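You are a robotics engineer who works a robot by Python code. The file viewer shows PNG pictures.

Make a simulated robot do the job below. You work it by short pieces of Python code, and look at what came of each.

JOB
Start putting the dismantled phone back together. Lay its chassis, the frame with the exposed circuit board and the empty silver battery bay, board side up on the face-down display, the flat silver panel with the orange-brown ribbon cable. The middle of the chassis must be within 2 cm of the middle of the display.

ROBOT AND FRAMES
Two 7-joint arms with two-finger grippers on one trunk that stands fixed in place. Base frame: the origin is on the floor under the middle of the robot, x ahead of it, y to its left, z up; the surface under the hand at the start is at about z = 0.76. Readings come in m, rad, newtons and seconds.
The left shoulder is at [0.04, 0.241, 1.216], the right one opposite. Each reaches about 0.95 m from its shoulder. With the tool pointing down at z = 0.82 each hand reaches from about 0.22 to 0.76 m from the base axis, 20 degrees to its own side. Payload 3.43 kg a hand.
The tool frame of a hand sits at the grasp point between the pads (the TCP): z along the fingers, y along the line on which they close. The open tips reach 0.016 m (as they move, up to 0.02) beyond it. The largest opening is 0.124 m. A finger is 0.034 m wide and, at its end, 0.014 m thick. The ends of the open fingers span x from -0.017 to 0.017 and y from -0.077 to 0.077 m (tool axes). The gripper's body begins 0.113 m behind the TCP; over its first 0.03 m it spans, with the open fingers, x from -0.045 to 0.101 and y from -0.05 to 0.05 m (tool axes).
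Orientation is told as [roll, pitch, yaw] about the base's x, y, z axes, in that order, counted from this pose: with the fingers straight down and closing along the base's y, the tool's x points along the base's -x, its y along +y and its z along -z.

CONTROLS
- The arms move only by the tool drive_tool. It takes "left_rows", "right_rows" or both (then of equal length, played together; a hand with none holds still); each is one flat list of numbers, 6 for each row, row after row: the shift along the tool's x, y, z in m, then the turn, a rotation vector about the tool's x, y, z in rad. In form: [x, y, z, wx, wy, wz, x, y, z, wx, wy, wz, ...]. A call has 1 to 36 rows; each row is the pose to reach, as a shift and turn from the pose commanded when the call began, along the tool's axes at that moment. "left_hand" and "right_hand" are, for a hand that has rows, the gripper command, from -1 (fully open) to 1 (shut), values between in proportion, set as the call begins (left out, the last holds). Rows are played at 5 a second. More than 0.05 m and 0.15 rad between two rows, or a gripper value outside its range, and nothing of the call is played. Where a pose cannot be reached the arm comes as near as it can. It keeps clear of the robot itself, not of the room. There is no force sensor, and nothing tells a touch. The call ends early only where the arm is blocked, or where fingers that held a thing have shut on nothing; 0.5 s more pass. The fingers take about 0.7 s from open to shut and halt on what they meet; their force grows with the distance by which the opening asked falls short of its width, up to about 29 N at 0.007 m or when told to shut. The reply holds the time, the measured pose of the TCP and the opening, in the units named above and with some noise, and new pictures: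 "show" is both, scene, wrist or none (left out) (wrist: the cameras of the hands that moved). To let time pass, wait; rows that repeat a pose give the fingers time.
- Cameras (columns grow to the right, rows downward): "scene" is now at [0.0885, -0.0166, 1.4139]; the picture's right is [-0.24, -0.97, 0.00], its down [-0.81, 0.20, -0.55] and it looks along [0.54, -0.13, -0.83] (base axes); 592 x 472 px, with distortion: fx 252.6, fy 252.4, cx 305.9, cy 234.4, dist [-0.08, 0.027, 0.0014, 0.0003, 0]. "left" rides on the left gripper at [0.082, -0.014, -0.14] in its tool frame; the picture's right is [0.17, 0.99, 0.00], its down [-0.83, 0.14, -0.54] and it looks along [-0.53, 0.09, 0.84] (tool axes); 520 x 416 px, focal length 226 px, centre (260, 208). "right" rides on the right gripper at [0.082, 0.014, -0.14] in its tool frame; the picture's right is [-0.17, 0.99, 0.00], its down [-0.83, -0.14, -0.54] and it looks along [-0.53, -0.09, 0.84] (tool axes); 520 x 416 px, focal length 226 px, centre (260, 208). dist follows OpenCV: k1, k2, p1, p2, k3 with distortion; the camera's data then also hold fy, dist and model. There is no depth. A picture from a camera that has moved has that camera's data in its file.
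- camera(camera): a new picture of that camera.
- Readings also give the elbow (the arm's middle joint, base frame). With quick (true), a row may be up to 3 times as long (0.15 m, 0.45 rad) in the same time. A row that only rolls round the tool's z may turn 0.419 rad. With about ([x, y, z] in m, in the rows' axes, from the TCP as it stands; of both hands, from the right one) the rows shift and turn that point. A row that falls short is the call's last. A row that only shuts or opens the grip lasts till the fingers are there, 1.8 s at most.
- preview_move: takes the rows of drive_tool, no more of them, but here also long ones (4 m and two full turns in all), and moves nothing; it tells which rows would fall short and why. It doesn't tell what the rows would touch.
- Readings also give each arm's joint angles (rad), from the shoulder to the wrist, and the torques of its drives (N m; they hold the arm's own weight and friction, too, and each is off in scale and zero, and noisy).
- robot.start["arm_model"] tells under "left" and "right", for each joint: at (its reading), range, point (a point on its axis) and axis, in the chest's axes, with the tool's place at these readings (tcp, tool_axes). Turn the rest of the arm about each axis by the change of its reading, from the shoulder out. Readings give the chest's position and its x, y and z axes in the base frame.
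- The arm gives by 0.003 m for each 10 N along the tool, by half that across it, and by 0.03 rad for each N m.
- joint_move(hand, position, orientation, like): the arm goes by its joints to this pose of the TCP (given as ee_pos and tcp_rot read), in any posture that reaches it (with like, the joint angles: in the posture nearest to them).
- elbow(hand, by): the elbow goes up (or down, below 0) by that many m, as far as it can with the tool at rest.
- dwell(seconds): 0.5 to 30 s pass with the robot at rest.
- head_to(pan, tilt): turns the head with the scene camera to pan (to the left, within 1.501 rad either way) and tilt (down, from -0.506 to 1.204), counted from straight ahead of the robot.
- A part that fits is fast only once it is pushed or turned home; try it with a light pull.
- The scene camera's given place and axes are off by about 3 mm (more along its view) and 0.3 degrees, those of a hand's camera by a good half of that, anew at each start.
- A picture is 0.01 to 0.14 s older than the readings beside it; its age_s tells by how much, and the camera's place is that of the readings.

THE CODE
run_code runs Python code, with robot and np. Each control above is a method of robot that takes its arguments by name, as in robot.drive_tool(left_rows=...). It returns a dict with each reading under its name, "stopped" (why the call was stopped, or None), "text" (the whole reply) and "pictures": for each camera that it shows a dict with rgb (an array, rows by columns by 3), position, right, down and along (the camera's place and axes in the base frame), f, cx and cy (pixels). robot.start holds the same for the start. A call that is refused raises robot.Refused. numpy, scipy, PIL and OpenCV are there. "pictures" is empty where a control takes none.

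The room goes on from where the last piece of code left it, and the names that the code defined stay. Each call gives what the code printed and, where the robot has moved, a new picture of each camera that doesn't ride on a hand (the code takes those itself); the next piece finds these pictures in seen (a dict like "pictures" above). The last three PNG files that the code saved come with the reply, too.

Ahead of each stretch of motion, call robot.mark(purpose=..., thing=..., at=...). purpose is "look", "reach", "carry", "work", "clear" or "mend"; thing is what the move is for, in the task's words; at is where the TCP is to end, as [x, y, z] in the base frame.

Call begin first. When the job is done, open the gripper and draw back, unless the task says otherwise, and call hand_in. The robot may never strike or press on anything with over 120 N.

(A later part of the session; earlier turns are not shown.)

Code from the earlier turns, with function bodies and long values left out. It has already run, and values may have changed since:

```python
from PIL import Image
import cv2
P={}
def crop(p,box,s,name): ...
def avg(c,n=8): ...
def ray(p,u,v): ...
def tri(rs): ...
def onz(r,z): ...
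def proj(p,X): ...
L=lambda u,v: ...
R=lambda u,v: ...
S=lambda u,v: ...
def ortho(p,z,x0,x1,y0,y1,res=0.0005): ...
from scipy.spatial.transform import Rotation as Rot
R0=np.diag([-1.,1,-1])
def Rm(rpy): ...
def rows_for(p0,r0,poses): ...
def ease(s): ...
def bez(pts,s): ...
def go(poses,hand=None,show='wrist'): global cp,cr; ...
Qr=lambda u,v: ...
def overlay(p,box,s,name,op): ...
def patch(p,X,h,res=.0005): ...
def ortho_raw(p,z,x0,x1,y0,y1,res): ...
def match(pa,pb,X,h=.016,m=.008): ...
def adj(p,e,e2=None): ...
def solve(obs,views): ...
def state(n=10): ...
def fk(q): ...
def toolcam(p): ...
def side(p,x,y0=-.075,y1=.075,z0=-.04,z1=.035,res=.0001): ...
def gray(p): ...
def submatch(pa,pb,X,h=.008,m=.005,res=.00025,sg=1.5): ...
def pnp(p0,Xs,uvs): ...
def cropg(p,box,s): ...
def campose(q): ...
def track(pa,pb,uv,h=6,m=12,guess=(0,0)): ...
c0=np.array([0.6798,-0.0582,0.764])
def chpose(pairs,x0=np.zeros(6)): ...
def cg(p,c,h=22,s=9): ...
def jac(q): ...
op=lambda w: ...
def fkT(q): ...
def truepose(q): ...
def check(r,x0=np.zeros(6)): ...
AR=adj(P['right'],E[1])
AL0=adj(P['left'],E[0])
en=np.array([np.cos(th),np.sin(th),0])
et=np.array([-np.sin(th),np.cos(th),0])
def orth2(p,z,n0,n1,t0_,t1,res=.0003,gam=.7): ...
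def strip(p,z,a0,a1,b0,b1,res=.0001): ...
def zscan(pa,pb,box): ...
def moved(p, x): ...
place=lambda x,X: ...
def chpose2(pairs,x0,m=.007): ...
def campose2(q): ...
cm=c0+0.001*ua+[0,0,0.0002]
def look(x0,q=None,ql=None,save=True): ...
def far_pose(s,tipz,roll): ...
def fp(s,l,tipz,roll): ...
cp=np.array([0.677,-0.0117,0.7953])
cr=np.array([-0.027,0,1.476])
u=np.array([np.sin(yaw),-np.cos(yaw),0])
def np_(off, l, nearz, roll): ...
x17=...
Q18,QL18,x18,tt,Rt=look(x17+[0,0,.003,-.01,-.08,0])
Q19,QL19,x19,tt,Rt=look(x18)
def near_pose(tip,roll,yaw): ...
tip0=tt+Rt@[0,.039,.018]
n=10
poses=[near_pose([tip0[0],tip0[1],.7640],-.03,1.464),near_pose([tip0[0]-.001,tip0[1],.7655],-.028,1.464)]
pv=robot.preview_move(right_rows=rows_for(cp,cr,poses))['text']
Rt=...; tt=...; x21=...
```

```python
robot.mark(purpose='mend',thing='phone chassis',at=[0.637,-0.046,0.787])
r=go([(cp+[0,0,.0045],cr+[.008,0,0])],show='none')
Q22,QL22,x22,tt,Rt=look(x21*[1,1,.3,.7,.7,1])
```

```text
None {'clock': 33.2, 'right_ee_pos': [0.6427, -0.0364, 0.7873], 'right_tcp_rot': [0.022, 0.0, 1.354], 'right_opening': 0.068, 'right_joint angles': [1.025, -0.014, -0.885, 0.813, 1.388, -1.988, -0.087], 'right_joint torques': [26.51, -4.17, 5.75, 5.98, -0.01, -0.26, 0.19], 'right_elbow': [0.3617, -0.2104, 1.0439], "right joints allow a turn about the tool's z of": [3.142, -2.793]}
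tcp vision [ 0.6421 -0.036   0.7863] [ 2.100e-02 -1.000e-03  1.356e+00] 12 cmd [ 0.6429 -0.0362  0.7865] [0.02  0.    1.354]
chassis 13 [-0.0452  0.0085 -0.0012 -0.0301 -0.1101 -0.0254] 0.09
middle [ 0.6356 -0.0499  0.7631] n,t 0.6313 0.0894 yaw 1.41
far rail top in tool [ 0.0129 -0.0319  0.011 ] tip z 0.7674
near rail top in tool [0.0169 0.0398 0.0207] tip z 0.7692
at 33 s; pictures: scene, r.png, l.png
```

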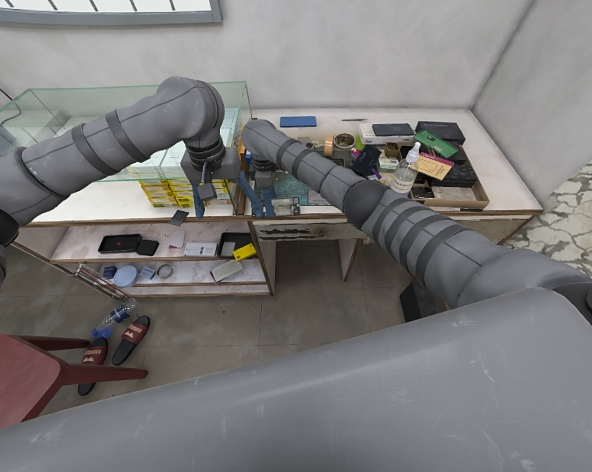

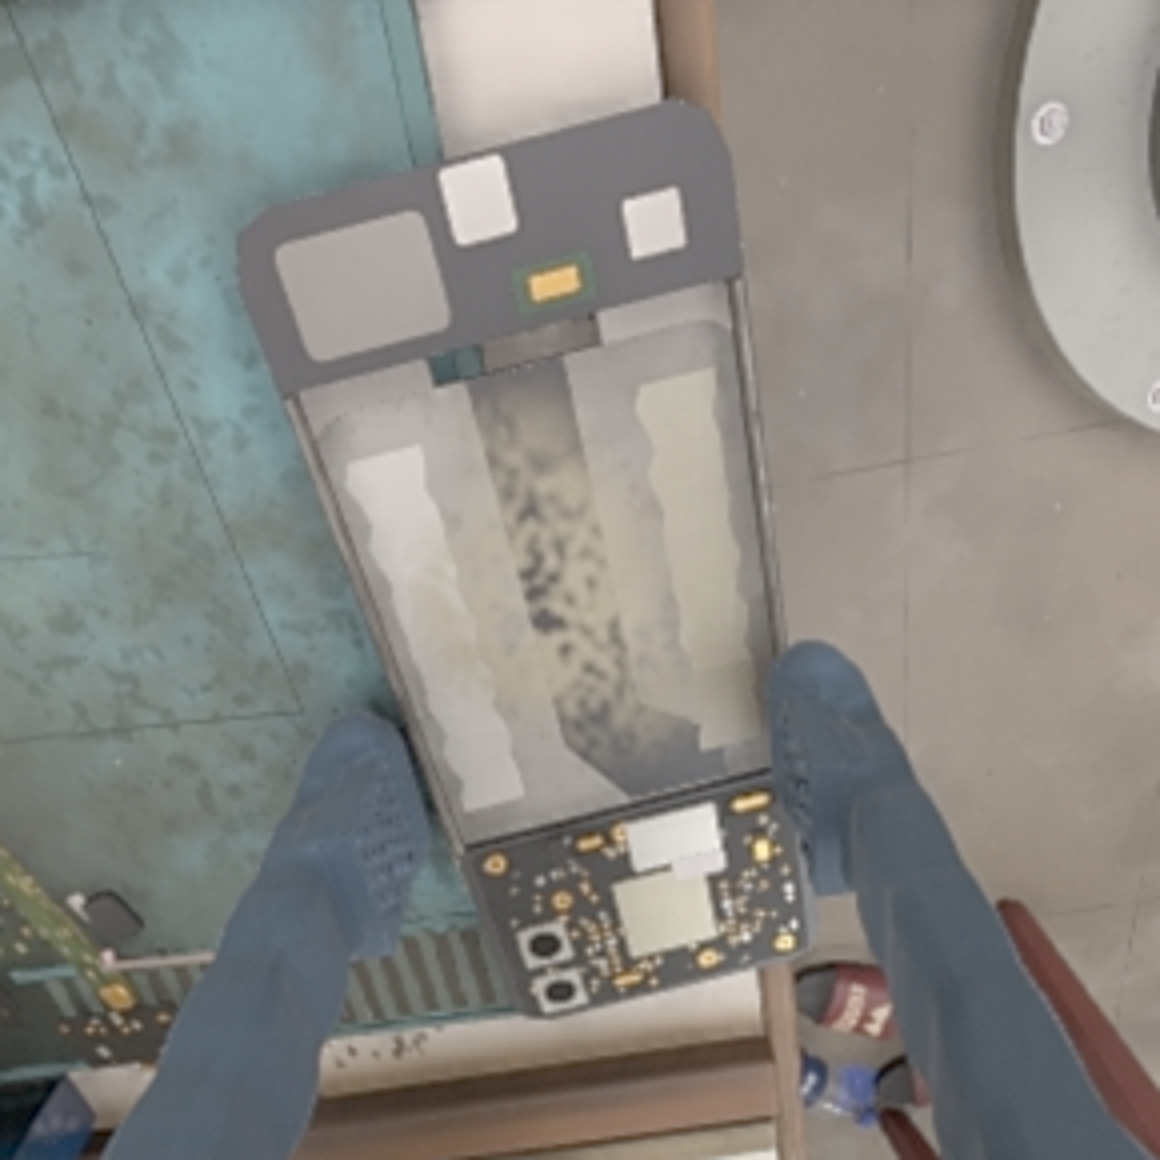

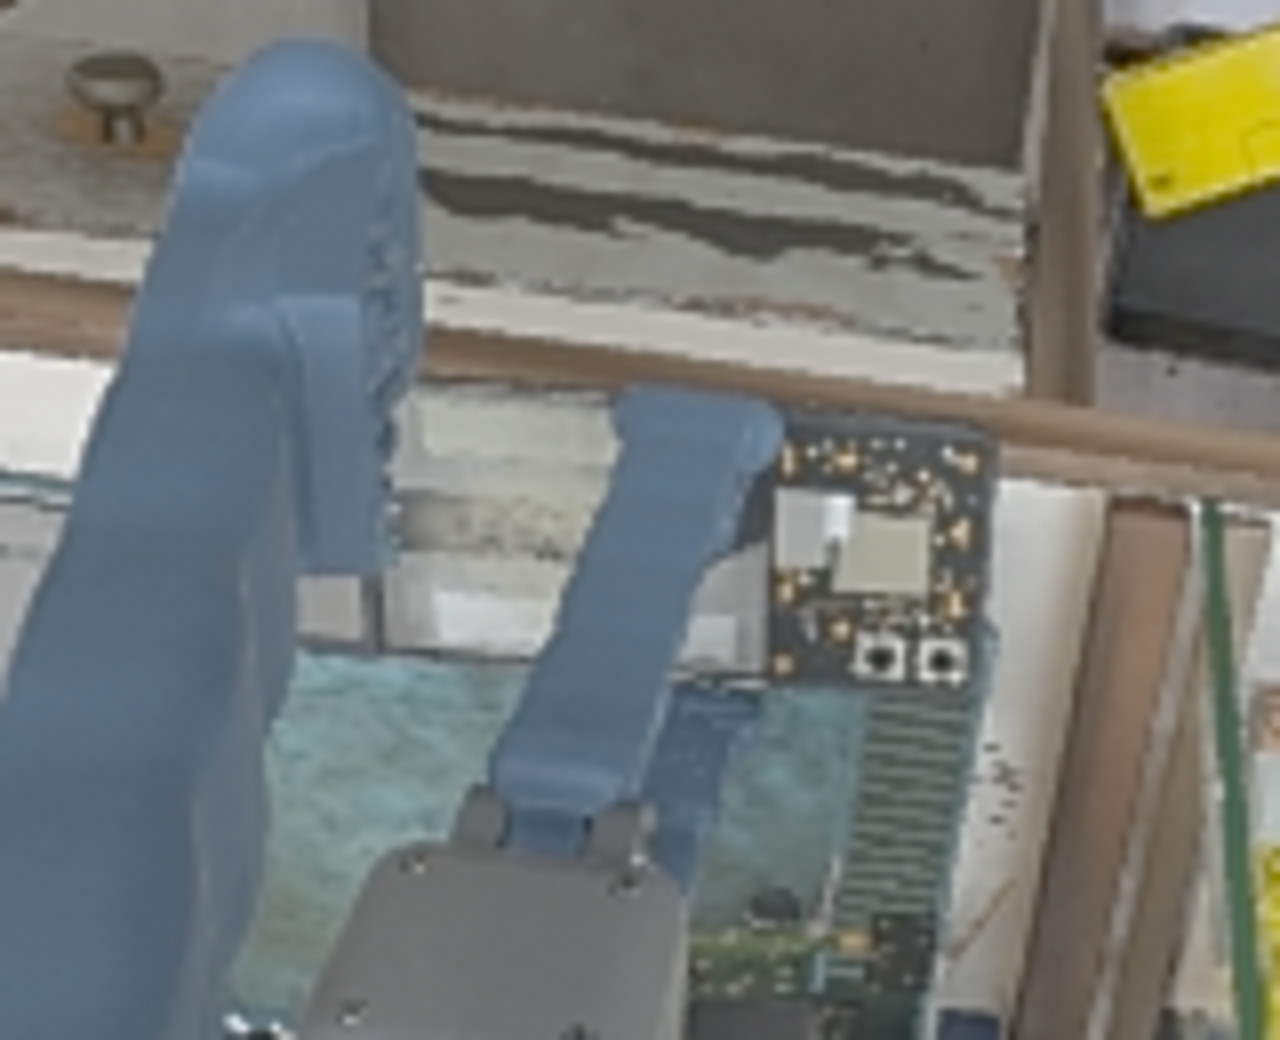

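```python
def frame(x):
    Rr=Rot.from_rotvec(x[3:]).as_matrix(); return place(x,cm),Rr@Rm([0,0,np.pi/2-.135])
m,Rc=frame(x22); e=Rot.from_matrix(Rc@R0).as_euler('xyz'); print(m,e)
e[1]=0; Rg=Rm(e)
top=m-Rc[:,2]*.0074
g=top-Rg@[.003,0,.0076]
ft=g+Rg@[0,-.046,.018]; print(g,ft); g=g+Rg[:,2]*(ft[2]-.7648); print(g,Rg.T@(top-g))
g=g-[.0005,0,.0012]
n=6; poses=[]
for i in range(1,n+1):
    s=ease(i/n); s2=ease(max(0,(i-1.3)/(n-1.3)))
    rp=cr+(e-cr)*np.array([s2,s,s]); p=cp+(g-cp)*np.array([s,s,s2]); poses.append((p,rp))
pv=robot.preview_move(right_rows=rows_for(cp,cr,poses))['text']; print(pv)
if 'every row' in pv:
    robot.mark(purpose='reach',thing='phone chassis',at=[float(a) for a in poses[-1][0]])
    r=go(poses,hand=op(0.080),show='none')
    Q23,QL23,x23,tt,Rt=look(x22)
```

```text
[ 0.63559951 -0.04986668  0.76312769] [-0.11334401  0.01352861  1.4096026 ]
[ 0.63442243 -0.0465351   0.77803076] [ 0.68154421 -0.05419732  0.76534893]
[ 0.63448371 -0.04654507  0.77748536] [3.00000000e-03 1.15233105e-16 7.05106992e-03]
every row is in reach
None {'clock': 34.9, 'right_ee_pos': [0.6342, -0.0461, 0.7774], 'right_tcp_rot': [-0.119, -0.004, 1.407], 'right_opening': 0.0801, 'right_joint angles': [0.923, 0.093, -0.934, 1.089, 1.29, -1.948, -0.044], 'right_joint torques': [23.36, -3.75, 6.35, 4.59, -0.31, -0.14, 0.12], 'right_elbow': [0.3427, -0.2507, 1.0074], "right joints allow a turn about the tool's z of": [3.316, -2.967]}
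tcp vision [ 0.6337 -0.0463  0.7767] [-0.117 -0.002  1.408] 14 cmd [ 0.634  -0.0465  0.7763] [-0.113  0.     1.41 ]
chassis 15 [-0.0452  0.0086 -0.0012 -0.0235 -0.1078 -0.0275] 0.15
middle [ 0.6356 -0.0498  0.7631] n,t 0.6312 0.0895 yaw 1.408
far rail top in tool [ 0.0031 -0.0371  0.0066] tip z 0.7638
near rail top in tool [0.0031 0.0354 0.0061] tip z 0.7538
at 35 s; pictures: scene, r.png, l.png
```

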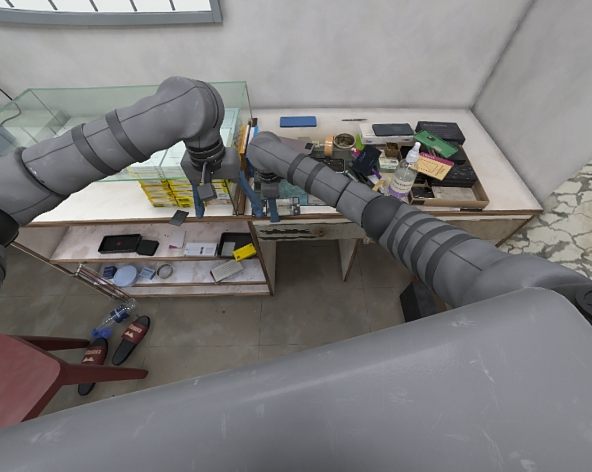

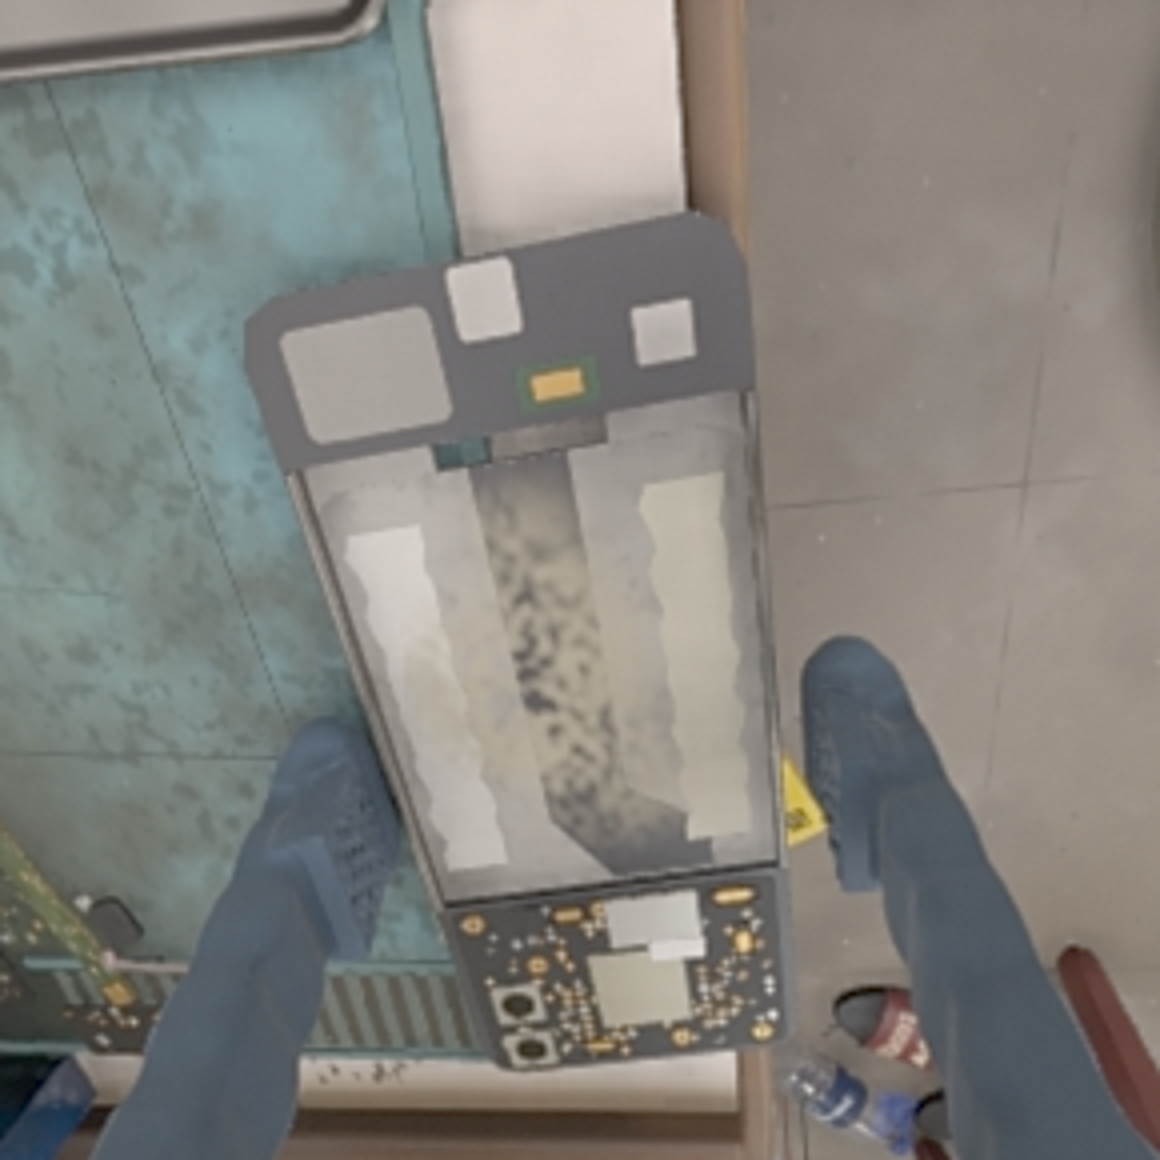

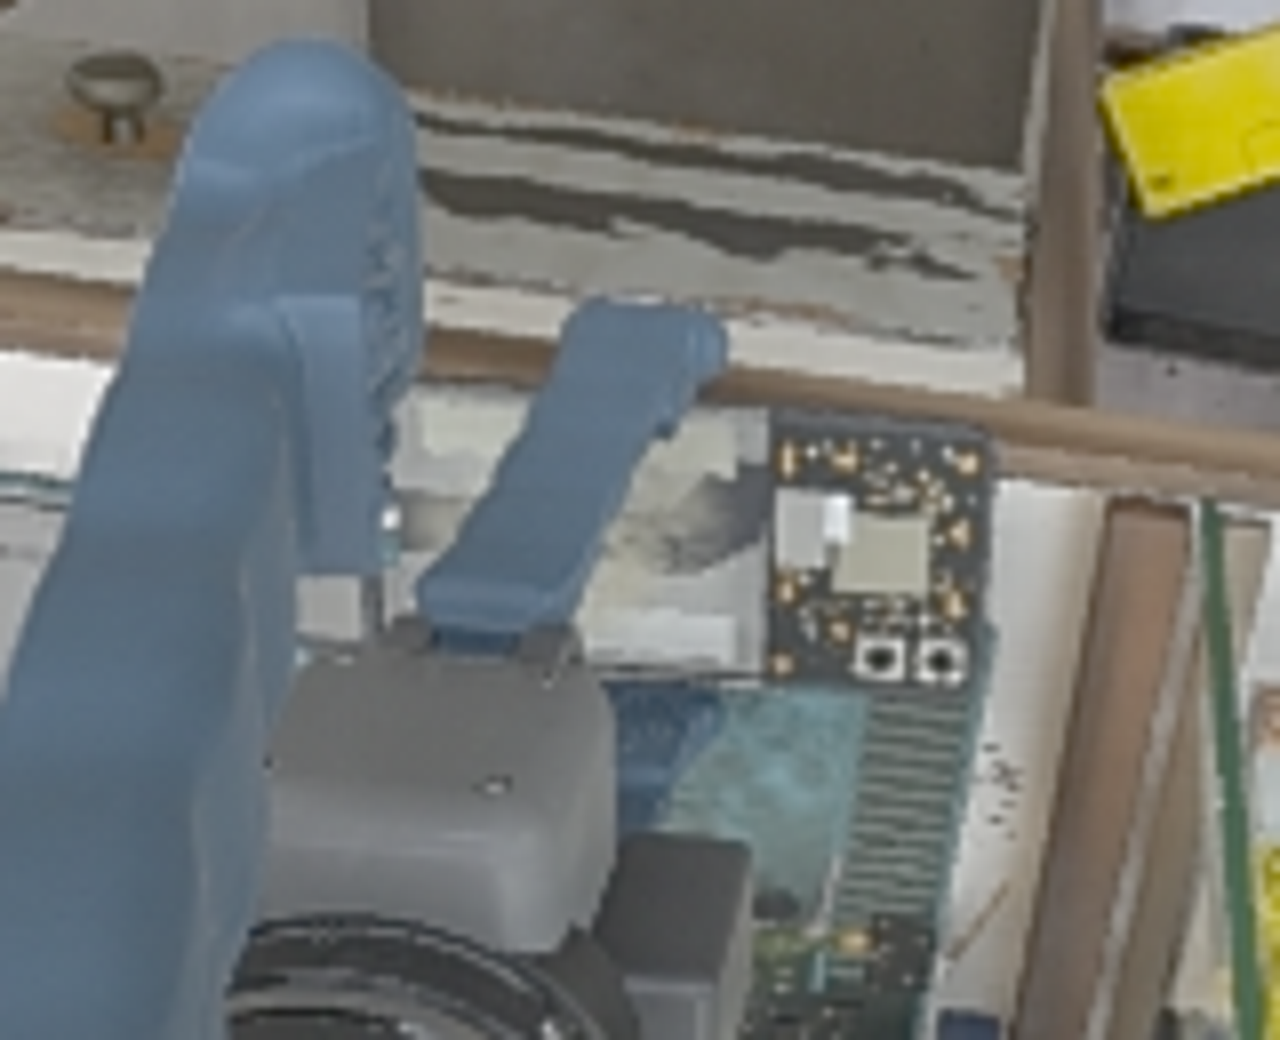

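```python
robot.mark(purpose='reach',thing='phone chassis',at=[0.6345,-0.0465,0.777])
r=go([(cp+[.0004,0,.0003],cr)],hand=op(0.068),show='none')
Q24,QL24,x24,tt,Rt=look(x23)
```

```text
None {'clock': 36.0, 'right_ee_pos': [0.6348, -0.0468, 0.7769], 'right_tcp_rot': [-0.121, 0.0, 1.406], 'right_opening': 0.0731, 'right_joint angles': [0.925, 0.093, -0.934, 1.087, 1.288, -1.948, -0.045], 'right_joint torques': [22.67, -3.89, 6.61, 4.67, 0.06, -0.24, 0.04], 'right_elbow': [0.3427, -0.2507, 1.0074], "right joints allow a turn about the tool's z of": [3.316, -2.967]}
tcp vision [ 0.6344 -0.0465  0.777 ] [-1.200e-01 -1.000e-03  1.408e+00] 14 cmd [ 0.6344 -0.0465  0.7766] [-0.113  0.     1.41 ]
chassis 15 [-0.0454  0.0086 -0.0013 -0.0255 -0.1035 -0.0267] 0.1
middle [ 0.6354 -0.0498  0.763 ] n,t 0.631 0.0894 yaw 1.409
far rail top in tool [ 0.003  -0.0362  0.0072] tip z 0.7643
near rail top in tool [0.0031 0.0363 0.0061] tip z 0.754
at 36 s; pictures: scene, r.png, l.png
```

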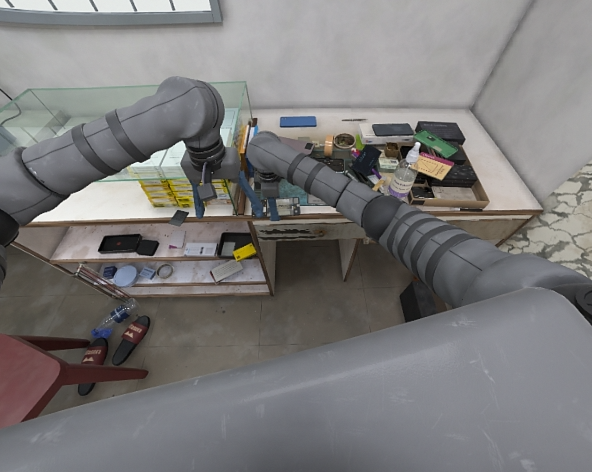

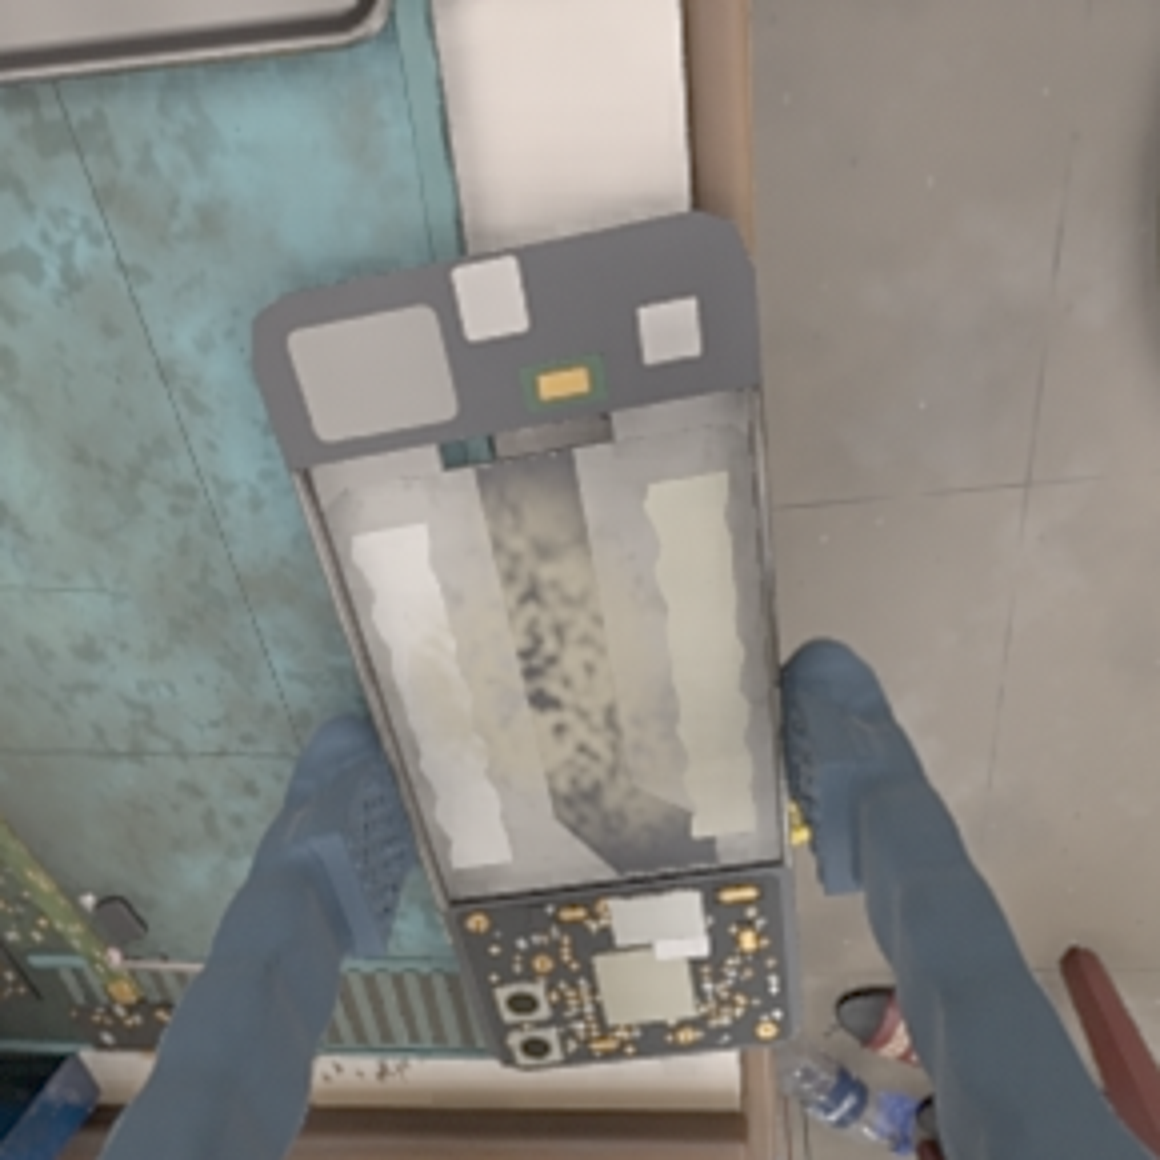

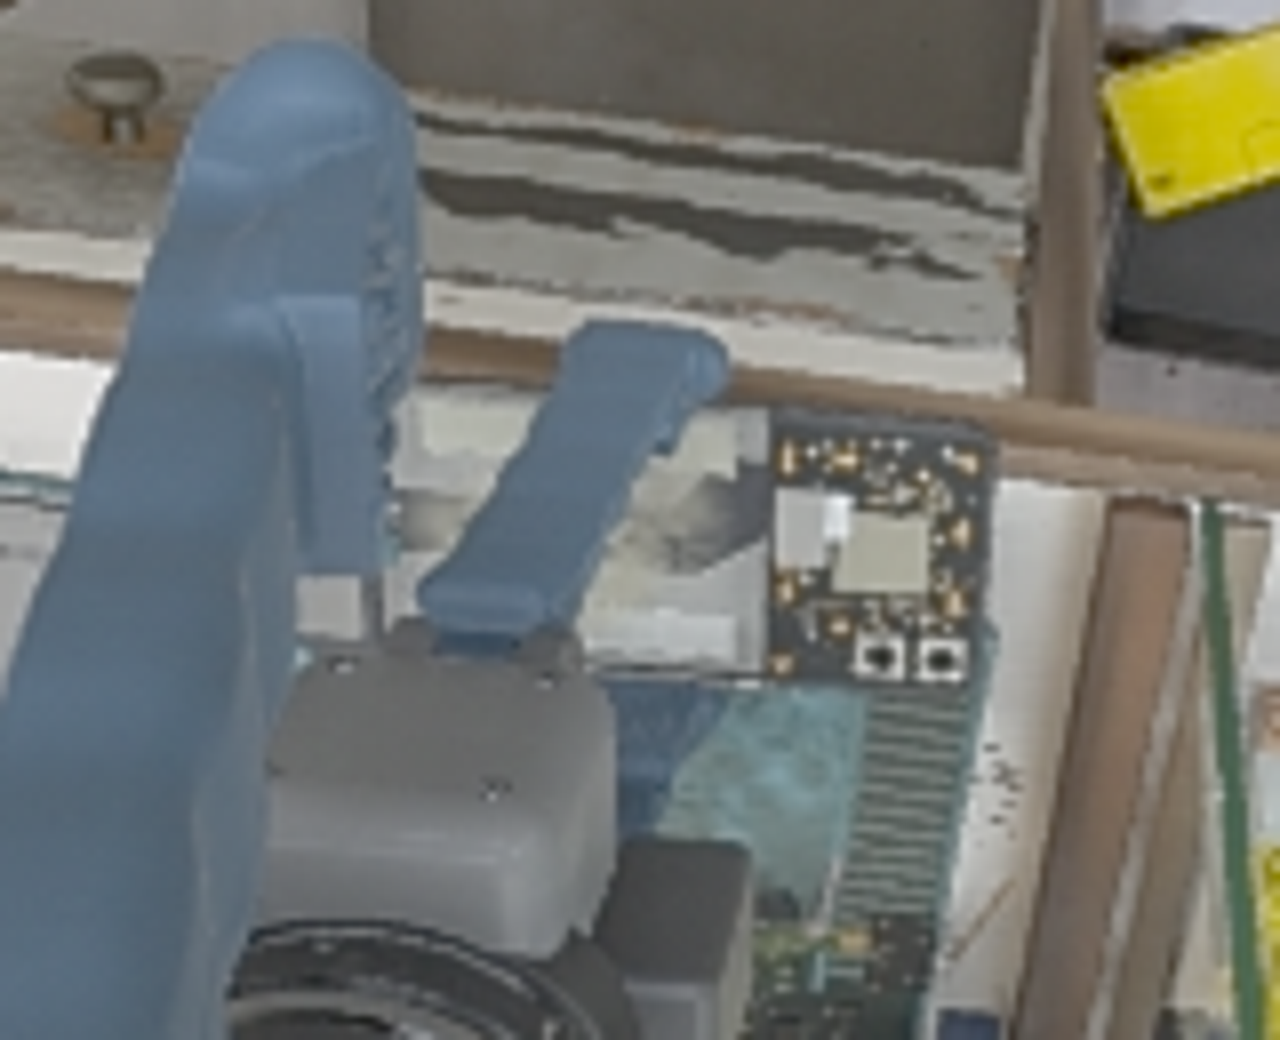

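```python
def zs2(pa,pb,box):
    zs=np.arange(.760,.776,.0002); cs=[]
    for z in zs:
        A,B=[ortho_raw(p,z,*box,.0003).mean(2) for p in (pa,pb)]
        A,B=[cv2.GaussianBlur(g,(0,0),3)-cv2.GaussianBlur(g,(0,0),14) for g in (A,B)]
        cs.append(np.corrcoef(A.ravel(),B.ravel())[0,1])
    return round(zs[np.argmax(cs)],4),round(max(cs),2)
print('ribbon',zs2(AL0,AR,(.618,.655,-.285,-.215)),'band',zs2(AL0,AR,(.605,.635,-.31,-.285)),'mat',zs2(AL0,AR,(.685,.725,-.30,-.255)))
Image.fromarray(np.vstack([ortho(p,0.7675,0.57,0.70,-0.35,-0.13,0.0002) for p in (AL0,AR)])).save('b.png')
```

```text
ribbon (np.float64(0.7696), np.float64(0.82)) band (np.float64(0.7696), np.float64(0.86)) mat (np.float64(0.7656), np.float64(0.92))
at 36 s; pictures: b.png
```

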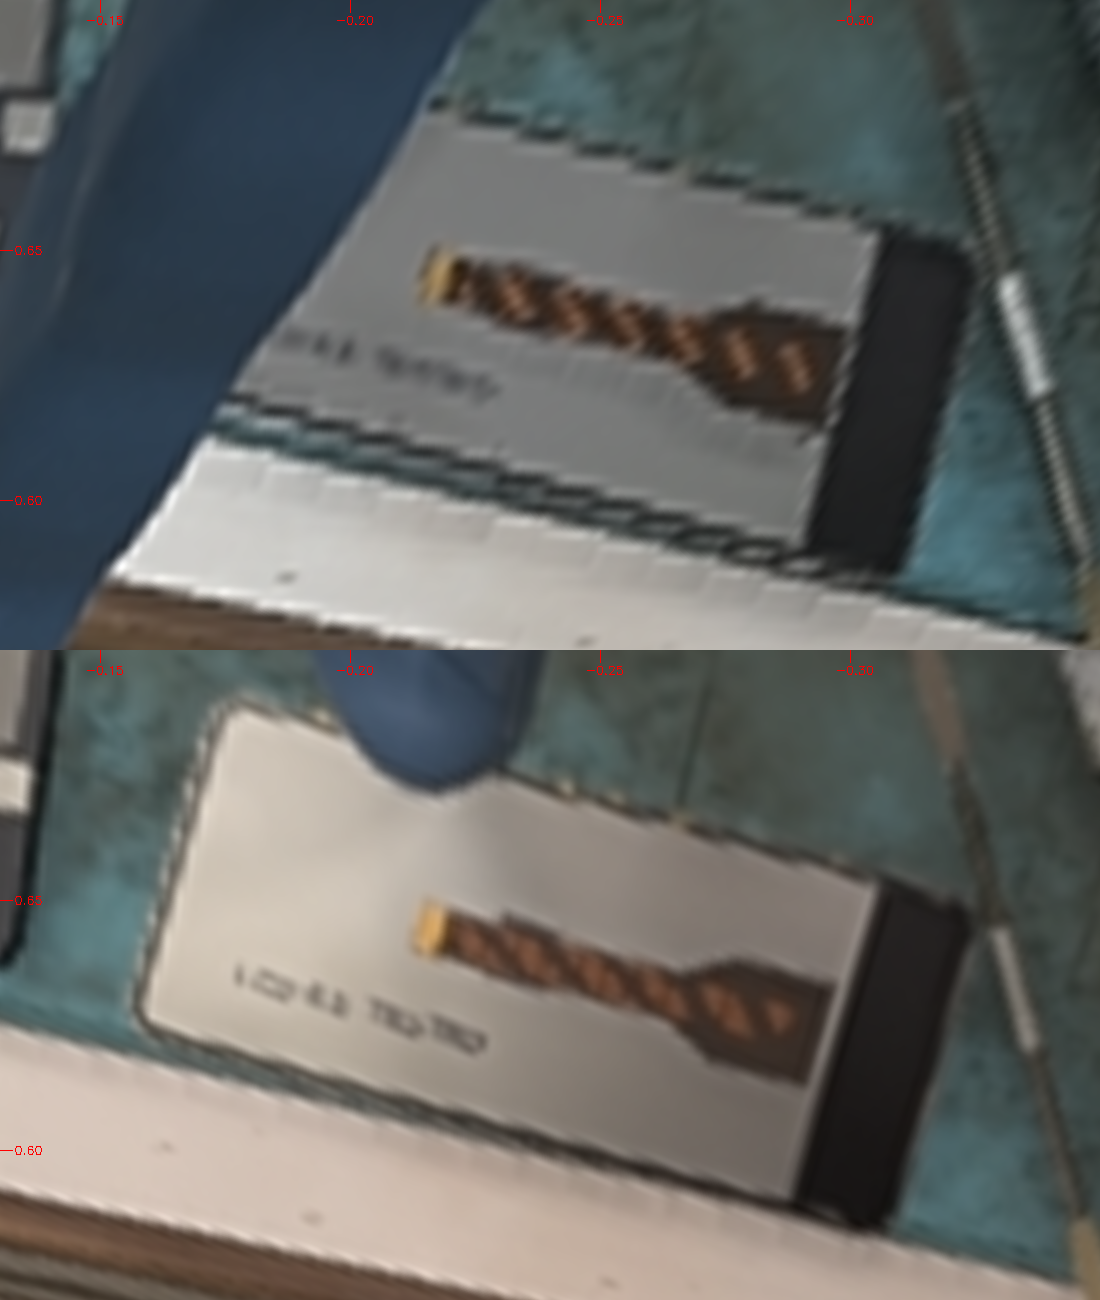

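```python
m,Rc=frame(x24); pin=Rt.T@(m-tt); Rin=Rt.T@Rc; print(pin,Rot.from_matrix(Rin).as_rotvec())
dc=np.array([0.6369,-0.2406,0.7684]); Rd=Rm([0,0,np.pi/2-.265])
Rh=Rd@Rin.T; e=Rot.from_matrix(Rh@R0).as_euler('xyz')+[.003,0,0]; e[1]*=.5; g=dc-Rh@pin; print(g,e)
hov=g+[0,0,.012]
n=14; poses=[]
for i in range(1,n+1):
    s=ease(i/n); poses.append((bez([cp,cp+[0,0,.03],cp+[.035,-.02,.035],hov+[.008,.03,.02],hov+[0,0,.012],hov],s),cr+(e-cr)*ease(min(1,s*1.3))))
pv=robot.preview_move(right_rows=rows_for(cp,cr,poses))['text']; print(pv)
def guess(t,Rh):
    Rr=Rh@Rin@Rm([0,0,np.pi/2-.135]).T; return np.r_[t+Rh@pin-c0-Rr@(cm-c0),Rot.from_matrix(Rr).as_rotvec()]
if 'every row' in pv:
    robot.mark(purpose='carry',thing='phone chassis',at=[float(a) for a in g])
    r=go(poses,show='none')
    Q25=avg('right',2); QL25=avg('left',2)
    Image.fromarray(cropg(Q25,(110,0,400,290),4)).save('r.png'); Image.fromarray(cropg(QL25,(20,170,180,280),8)).save('l.png')
    _,_,x25,tt,Rt=look(guess(cp,Rm(cr)),Q25,QL25,False)
```

```text
[0.00309681 0.00017815 0.01404984] [-0.01391261  0.01053334 -0.00145181]
[ 0.63765978 -0.23774998  0.78248342] [-0.01090548 -0.00527155  1.30441779]
every row is in reach
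None {'clock': 39.1, 'right_ee_pos': [0.6372, -0.2373, 0.7953], 'right_tcp_rot': [-0.013, -0.007, 1.303], 'right_opening': 0.0731, 'right_joint angles': [0.897, 0.4, -0.77, 1.161, 1.511, -2.082, -0.143], 'right_joint torques': [24.33, 1.25, 7.53, 5.01, -0.19, -0.07, 0.09], 'right_elbow': [0.3202, -0.3673, 1.0164], "right joints allow a turn about the tool's z of": [3.142, -2.793]}
tcp vision [ 0.637  -0.2369  0.7941] [-0.014 -0.006  1.305] 9 cmd [ 0.6377 -0.2377  0.7945] [-0.011 -0.005  1.304]
chassis 15 [-0.0448 -0.1819  0.0173 -0.0226  0.0006 -0.1313] 0.16
middle [ 0.636  -0.2404  0.7815] n,t 0.673 -0.0964 yaw 1.305
far rail top in tool [ 0.0035 -0.0361  0.0055] tip z 0.7767
near rail top in tool [0.0034 0.0364 0.0048] tip z 0.7755
at 39 s; pictures: scene, r.png, l.png
```

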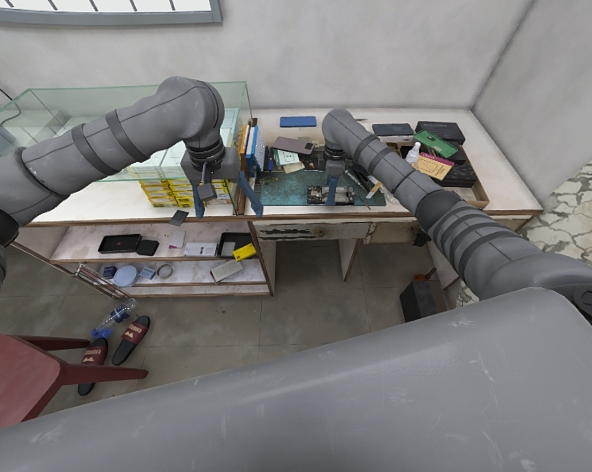

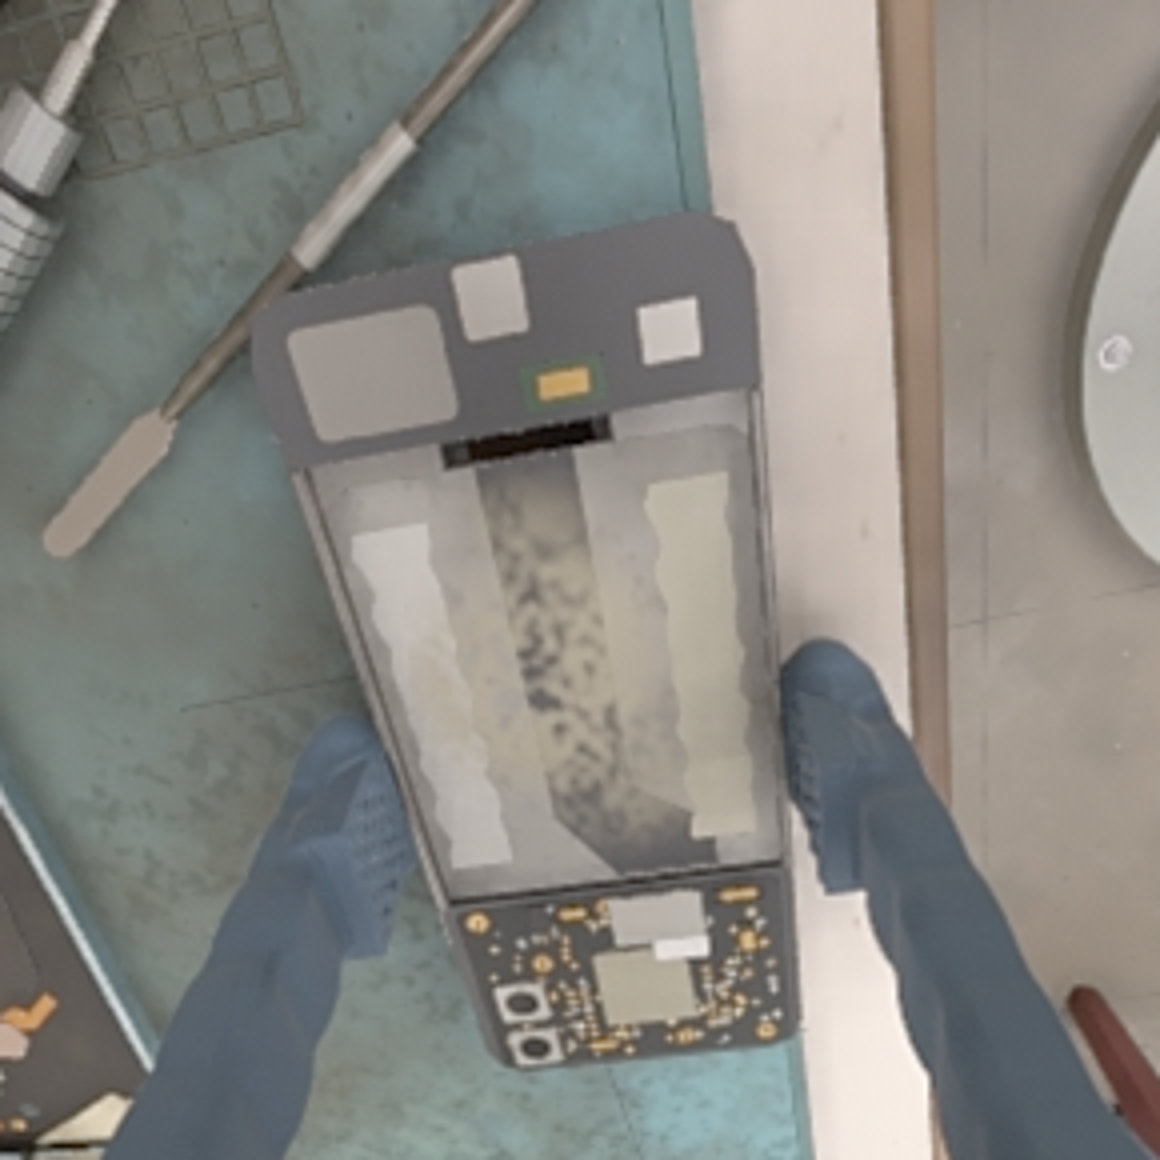

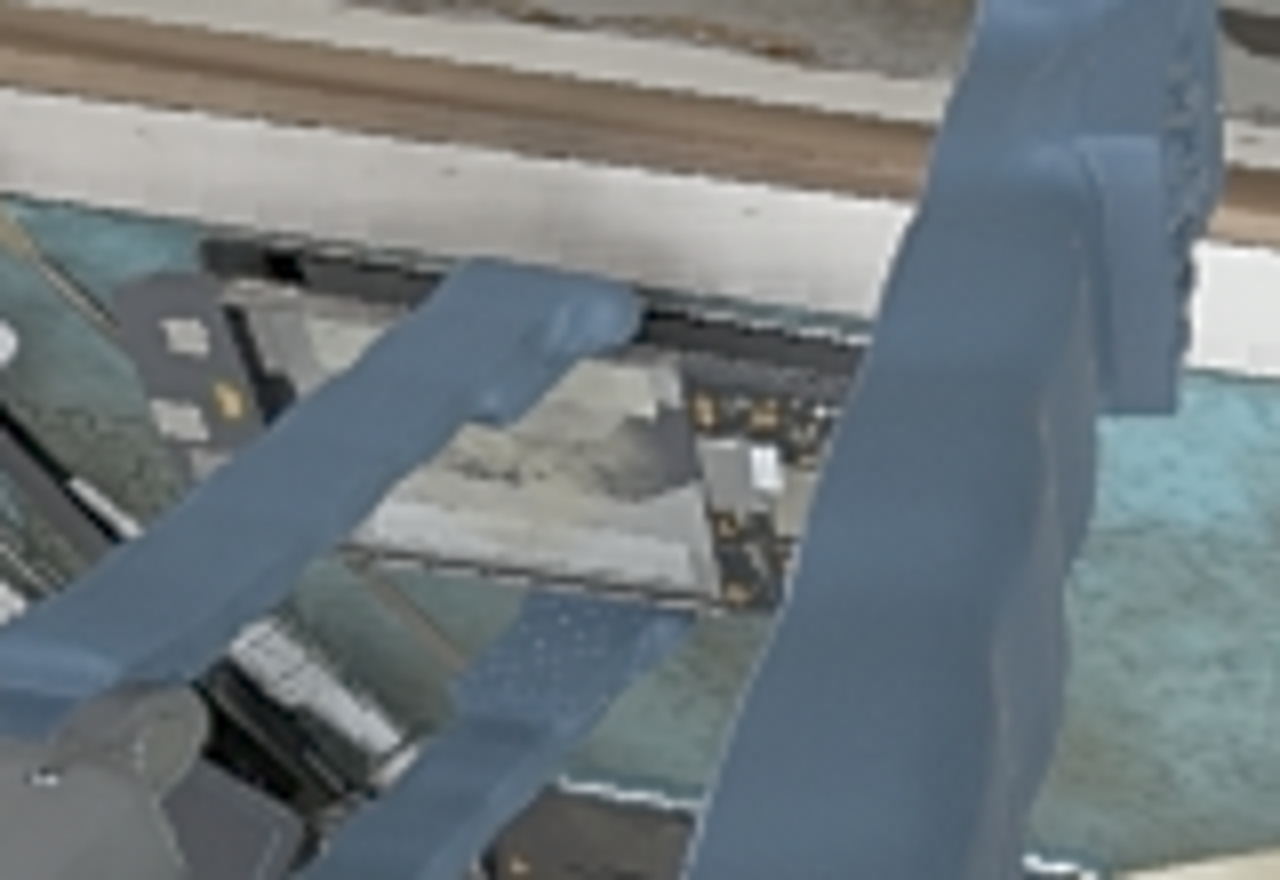

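```python
g2_=cp+[.001,.0008,-.0128]; e2=cr+[.002,-.005,0]
robot.mark(purpose='carry',thing='phone chassis',at=[float(a) for a in g2_])
r=go([(cp+(g2_-cp)*s,cr+(e2-cr)*s) for s in (.3,.65,.9,1)],show='none')
Q26=avg('right',2); QL26=avg('left',2)
Image.fromarray(cropg(Q26,(110,0,400,290),4)).save('r.png'); Image.fromarray(cropg(QL26,(20,170,180,280),8)).save('l.png')
_,_,x26,tt,Rt=look(guess(cp,Rm(cr)),Q26,QL26,False)
```

```text
None {'clock': 40.3, 'right_ee_pos': [0.6387, -0.2372, 0.784], 'right_tcp_rot': [-0.016, -0.006, 1.304], 'right_opening': 0.0731, 'right_joint angles': [0.89, 0.387, -0.773, 1.133, 1.478, -2.042, -0.176], 'right_joint torques': [24.27, 1.6, 7.91, 5.05, -0.13, 0.0, 0.08], 'right_elbow': [0.3211, -0.3605, 1.0112], "right joints allow a turn about the tool's z of": [3.142, -2.793]}
tcp vision [ 0.6379 -0.2358  0.7823] [-0.015 -0.006  1.304] 10 cmd [ 0.6387 -0.2369  0.7817] [-0.009 -0.01   1.304]
chassis 16 [-0.0439 -0.1807  0.0052 -0.0153  0.0051 -0.1324] 0.1
middle [ 0.6369 -0.2391  0.7694] n,t 0.6736 -0.0951 yaw 1.303
far rail top in tool [ 0.0034 -0.0361  0.0061] tip z 0.765
near rail top in tool [0.0033 0.0364 0.0049] tip z 0.7637
at 40 s; pictures: scene, r.png, l.png
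```

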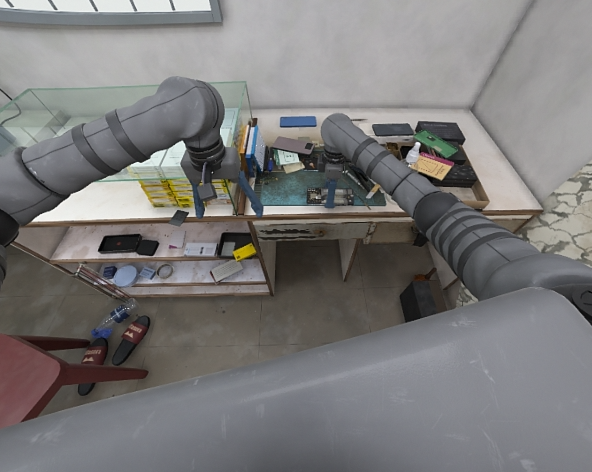

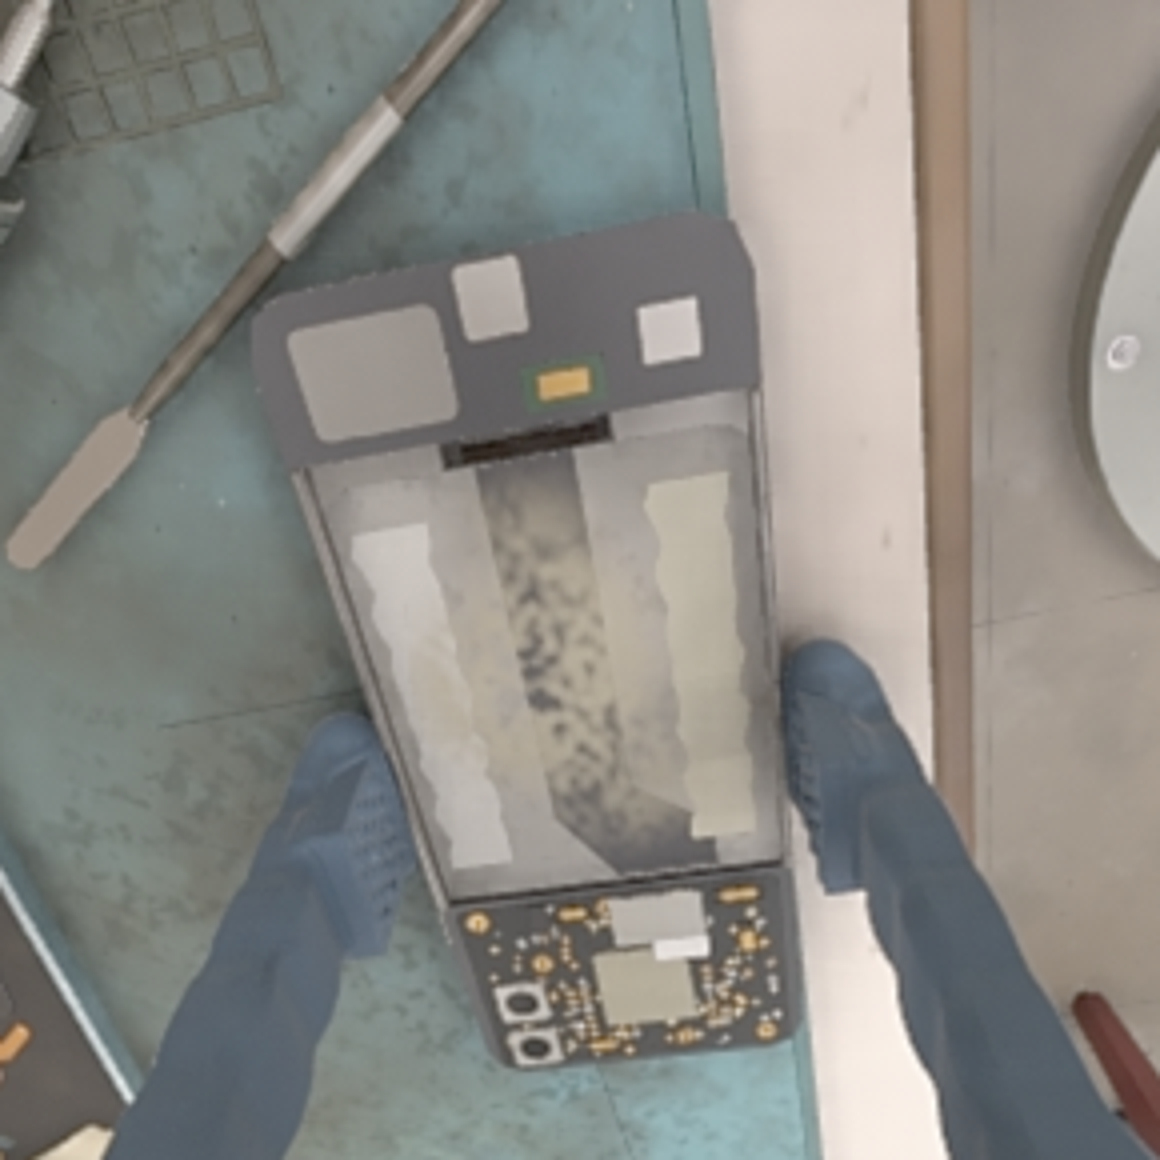

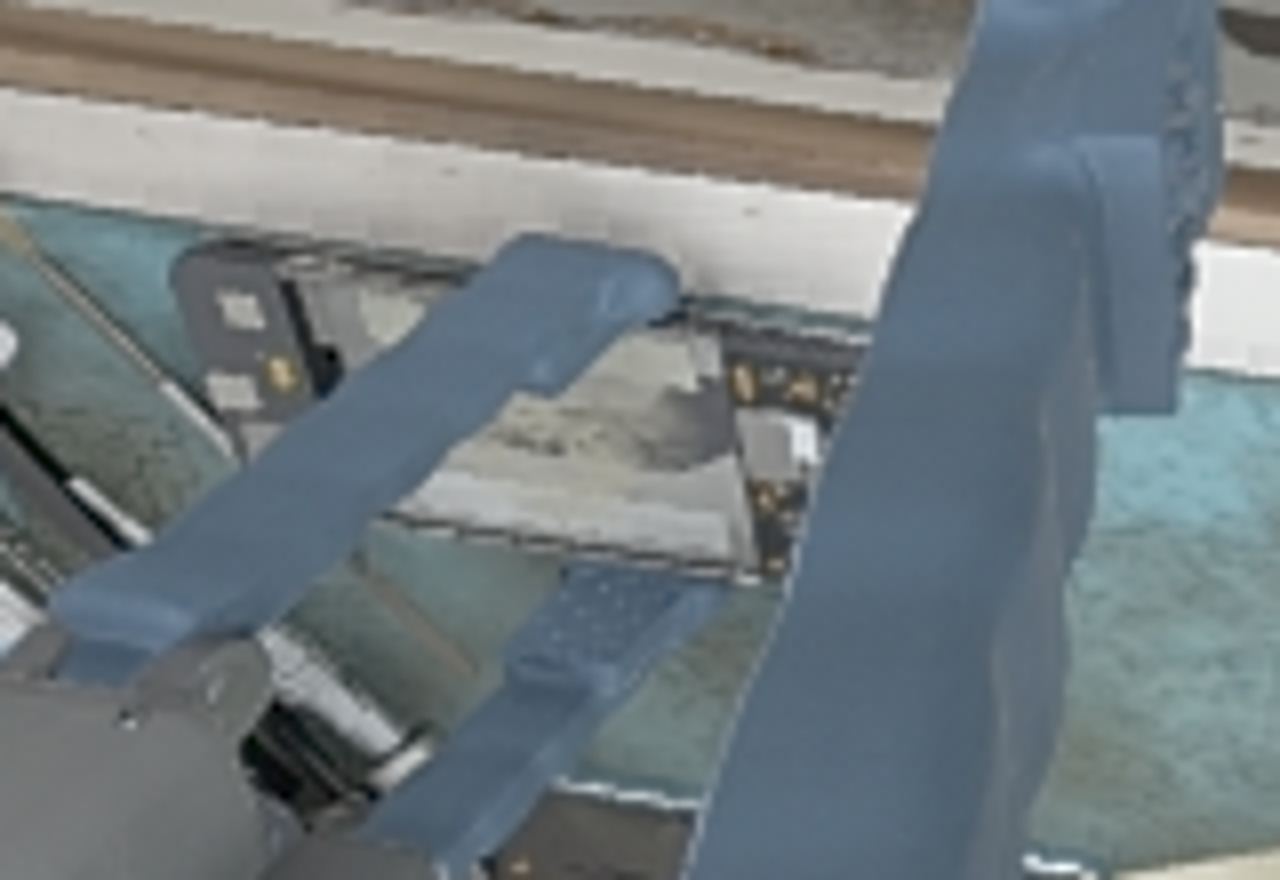

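```python
up=cp+[-.02,0,.14]
robot.mark(purpose='clear',thing='phone chassis',at=[float(a) for a in up])
r=go([(cp+[0,0,-.0006],cr)],hand=op(0.092),show='none')
p0=cp.copy(); n=8
r=go([(bez([p0,p0+[0,0,.07],up],ease(i/n)),cr) for i in range(1,n+1)],hand=-1,show='none')
Q27=avg('right',3); QL27=avg('left',3); S27=avg('scene',3)
_,_,x27,tt,Rt=look(x26,Q27,QL27,False)
print('offset from display middle',(place(x27,cm)-dc).round(4))
crop(Q27,(0,0,520,416),3,'r.png')
Image.fromarray(np.vstack([cropg(q,(0,170,260,370),4) for q in (P['left'],QL27)])).save('l.png')
Image.fromarray(np.vstack([cropg(q,(240,110,440,220),6) for q in (P['scene'],S27)])).save('s.png')
```

```text
None {'clock': 41.5, 'right_ee_pos': [0.6395, -0.2371, 0.7815], 'right_tcp_rot': [-0.009, -0.009, 1.301], 'right_opening': 0.0917, 'right_joint angles': [0.894, 0.382, -0.773, 1.119, 1.484, -2.044, -0.183], 'right_joint torques': [24.77, 0.71, 7.03, 4.68, -0.01, -0.1, 0.12], 'right_elbow': [0.3259, -0.3586, 1.0148], "right joints allow a turn about the tool's z of": [3.142, -2.793]}
None {'clock': 43.6, 'right_ee_pos': [0.6192, -0.2381, 0.9239], 'right_tcp_rot': [-0.012, -0.008, 1.303], 'right_opening': 0.1239, 'right_joint angles': [1.073, 0.52, -0.85, 1.389, 1.951, -2.41, 0.236], 'right_joint torques': [25.19, 1.87, 8.97, 2.95, -0.04, -0.23, 0.16], 'right_elbow': [0.3391, -0.4021, 1.0766], "right joints allow a turn about the tool's z of": [2.967, -3.316]}
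tcp vision [ 0.6179 -0.2366  0.9233] [-0.012 -0.006  1.303] 7 cmd [ 0.6187 -0.2369  0.9217] [-0.009 -0.01   1.304]
chassis 16 [-0.044  -0.1809  0.0042 -0.0126  0.0102 -0.1325] 0.1
middle [ 0.6368 -0.2394  0.7684] n,t 0.6736 -0.0953 yaw 1.303
far rail top in tool [-0.0014 -0.0534  0.1485] tip z 0.9058
near rail top in tool [-0.0015  0.0191  0.147 ] tip z 0.9048
offset from display middle [-0.0001  0.0012 -0.    ]
at 44 s; pictures: scene, r.png, l.png, s.png
```

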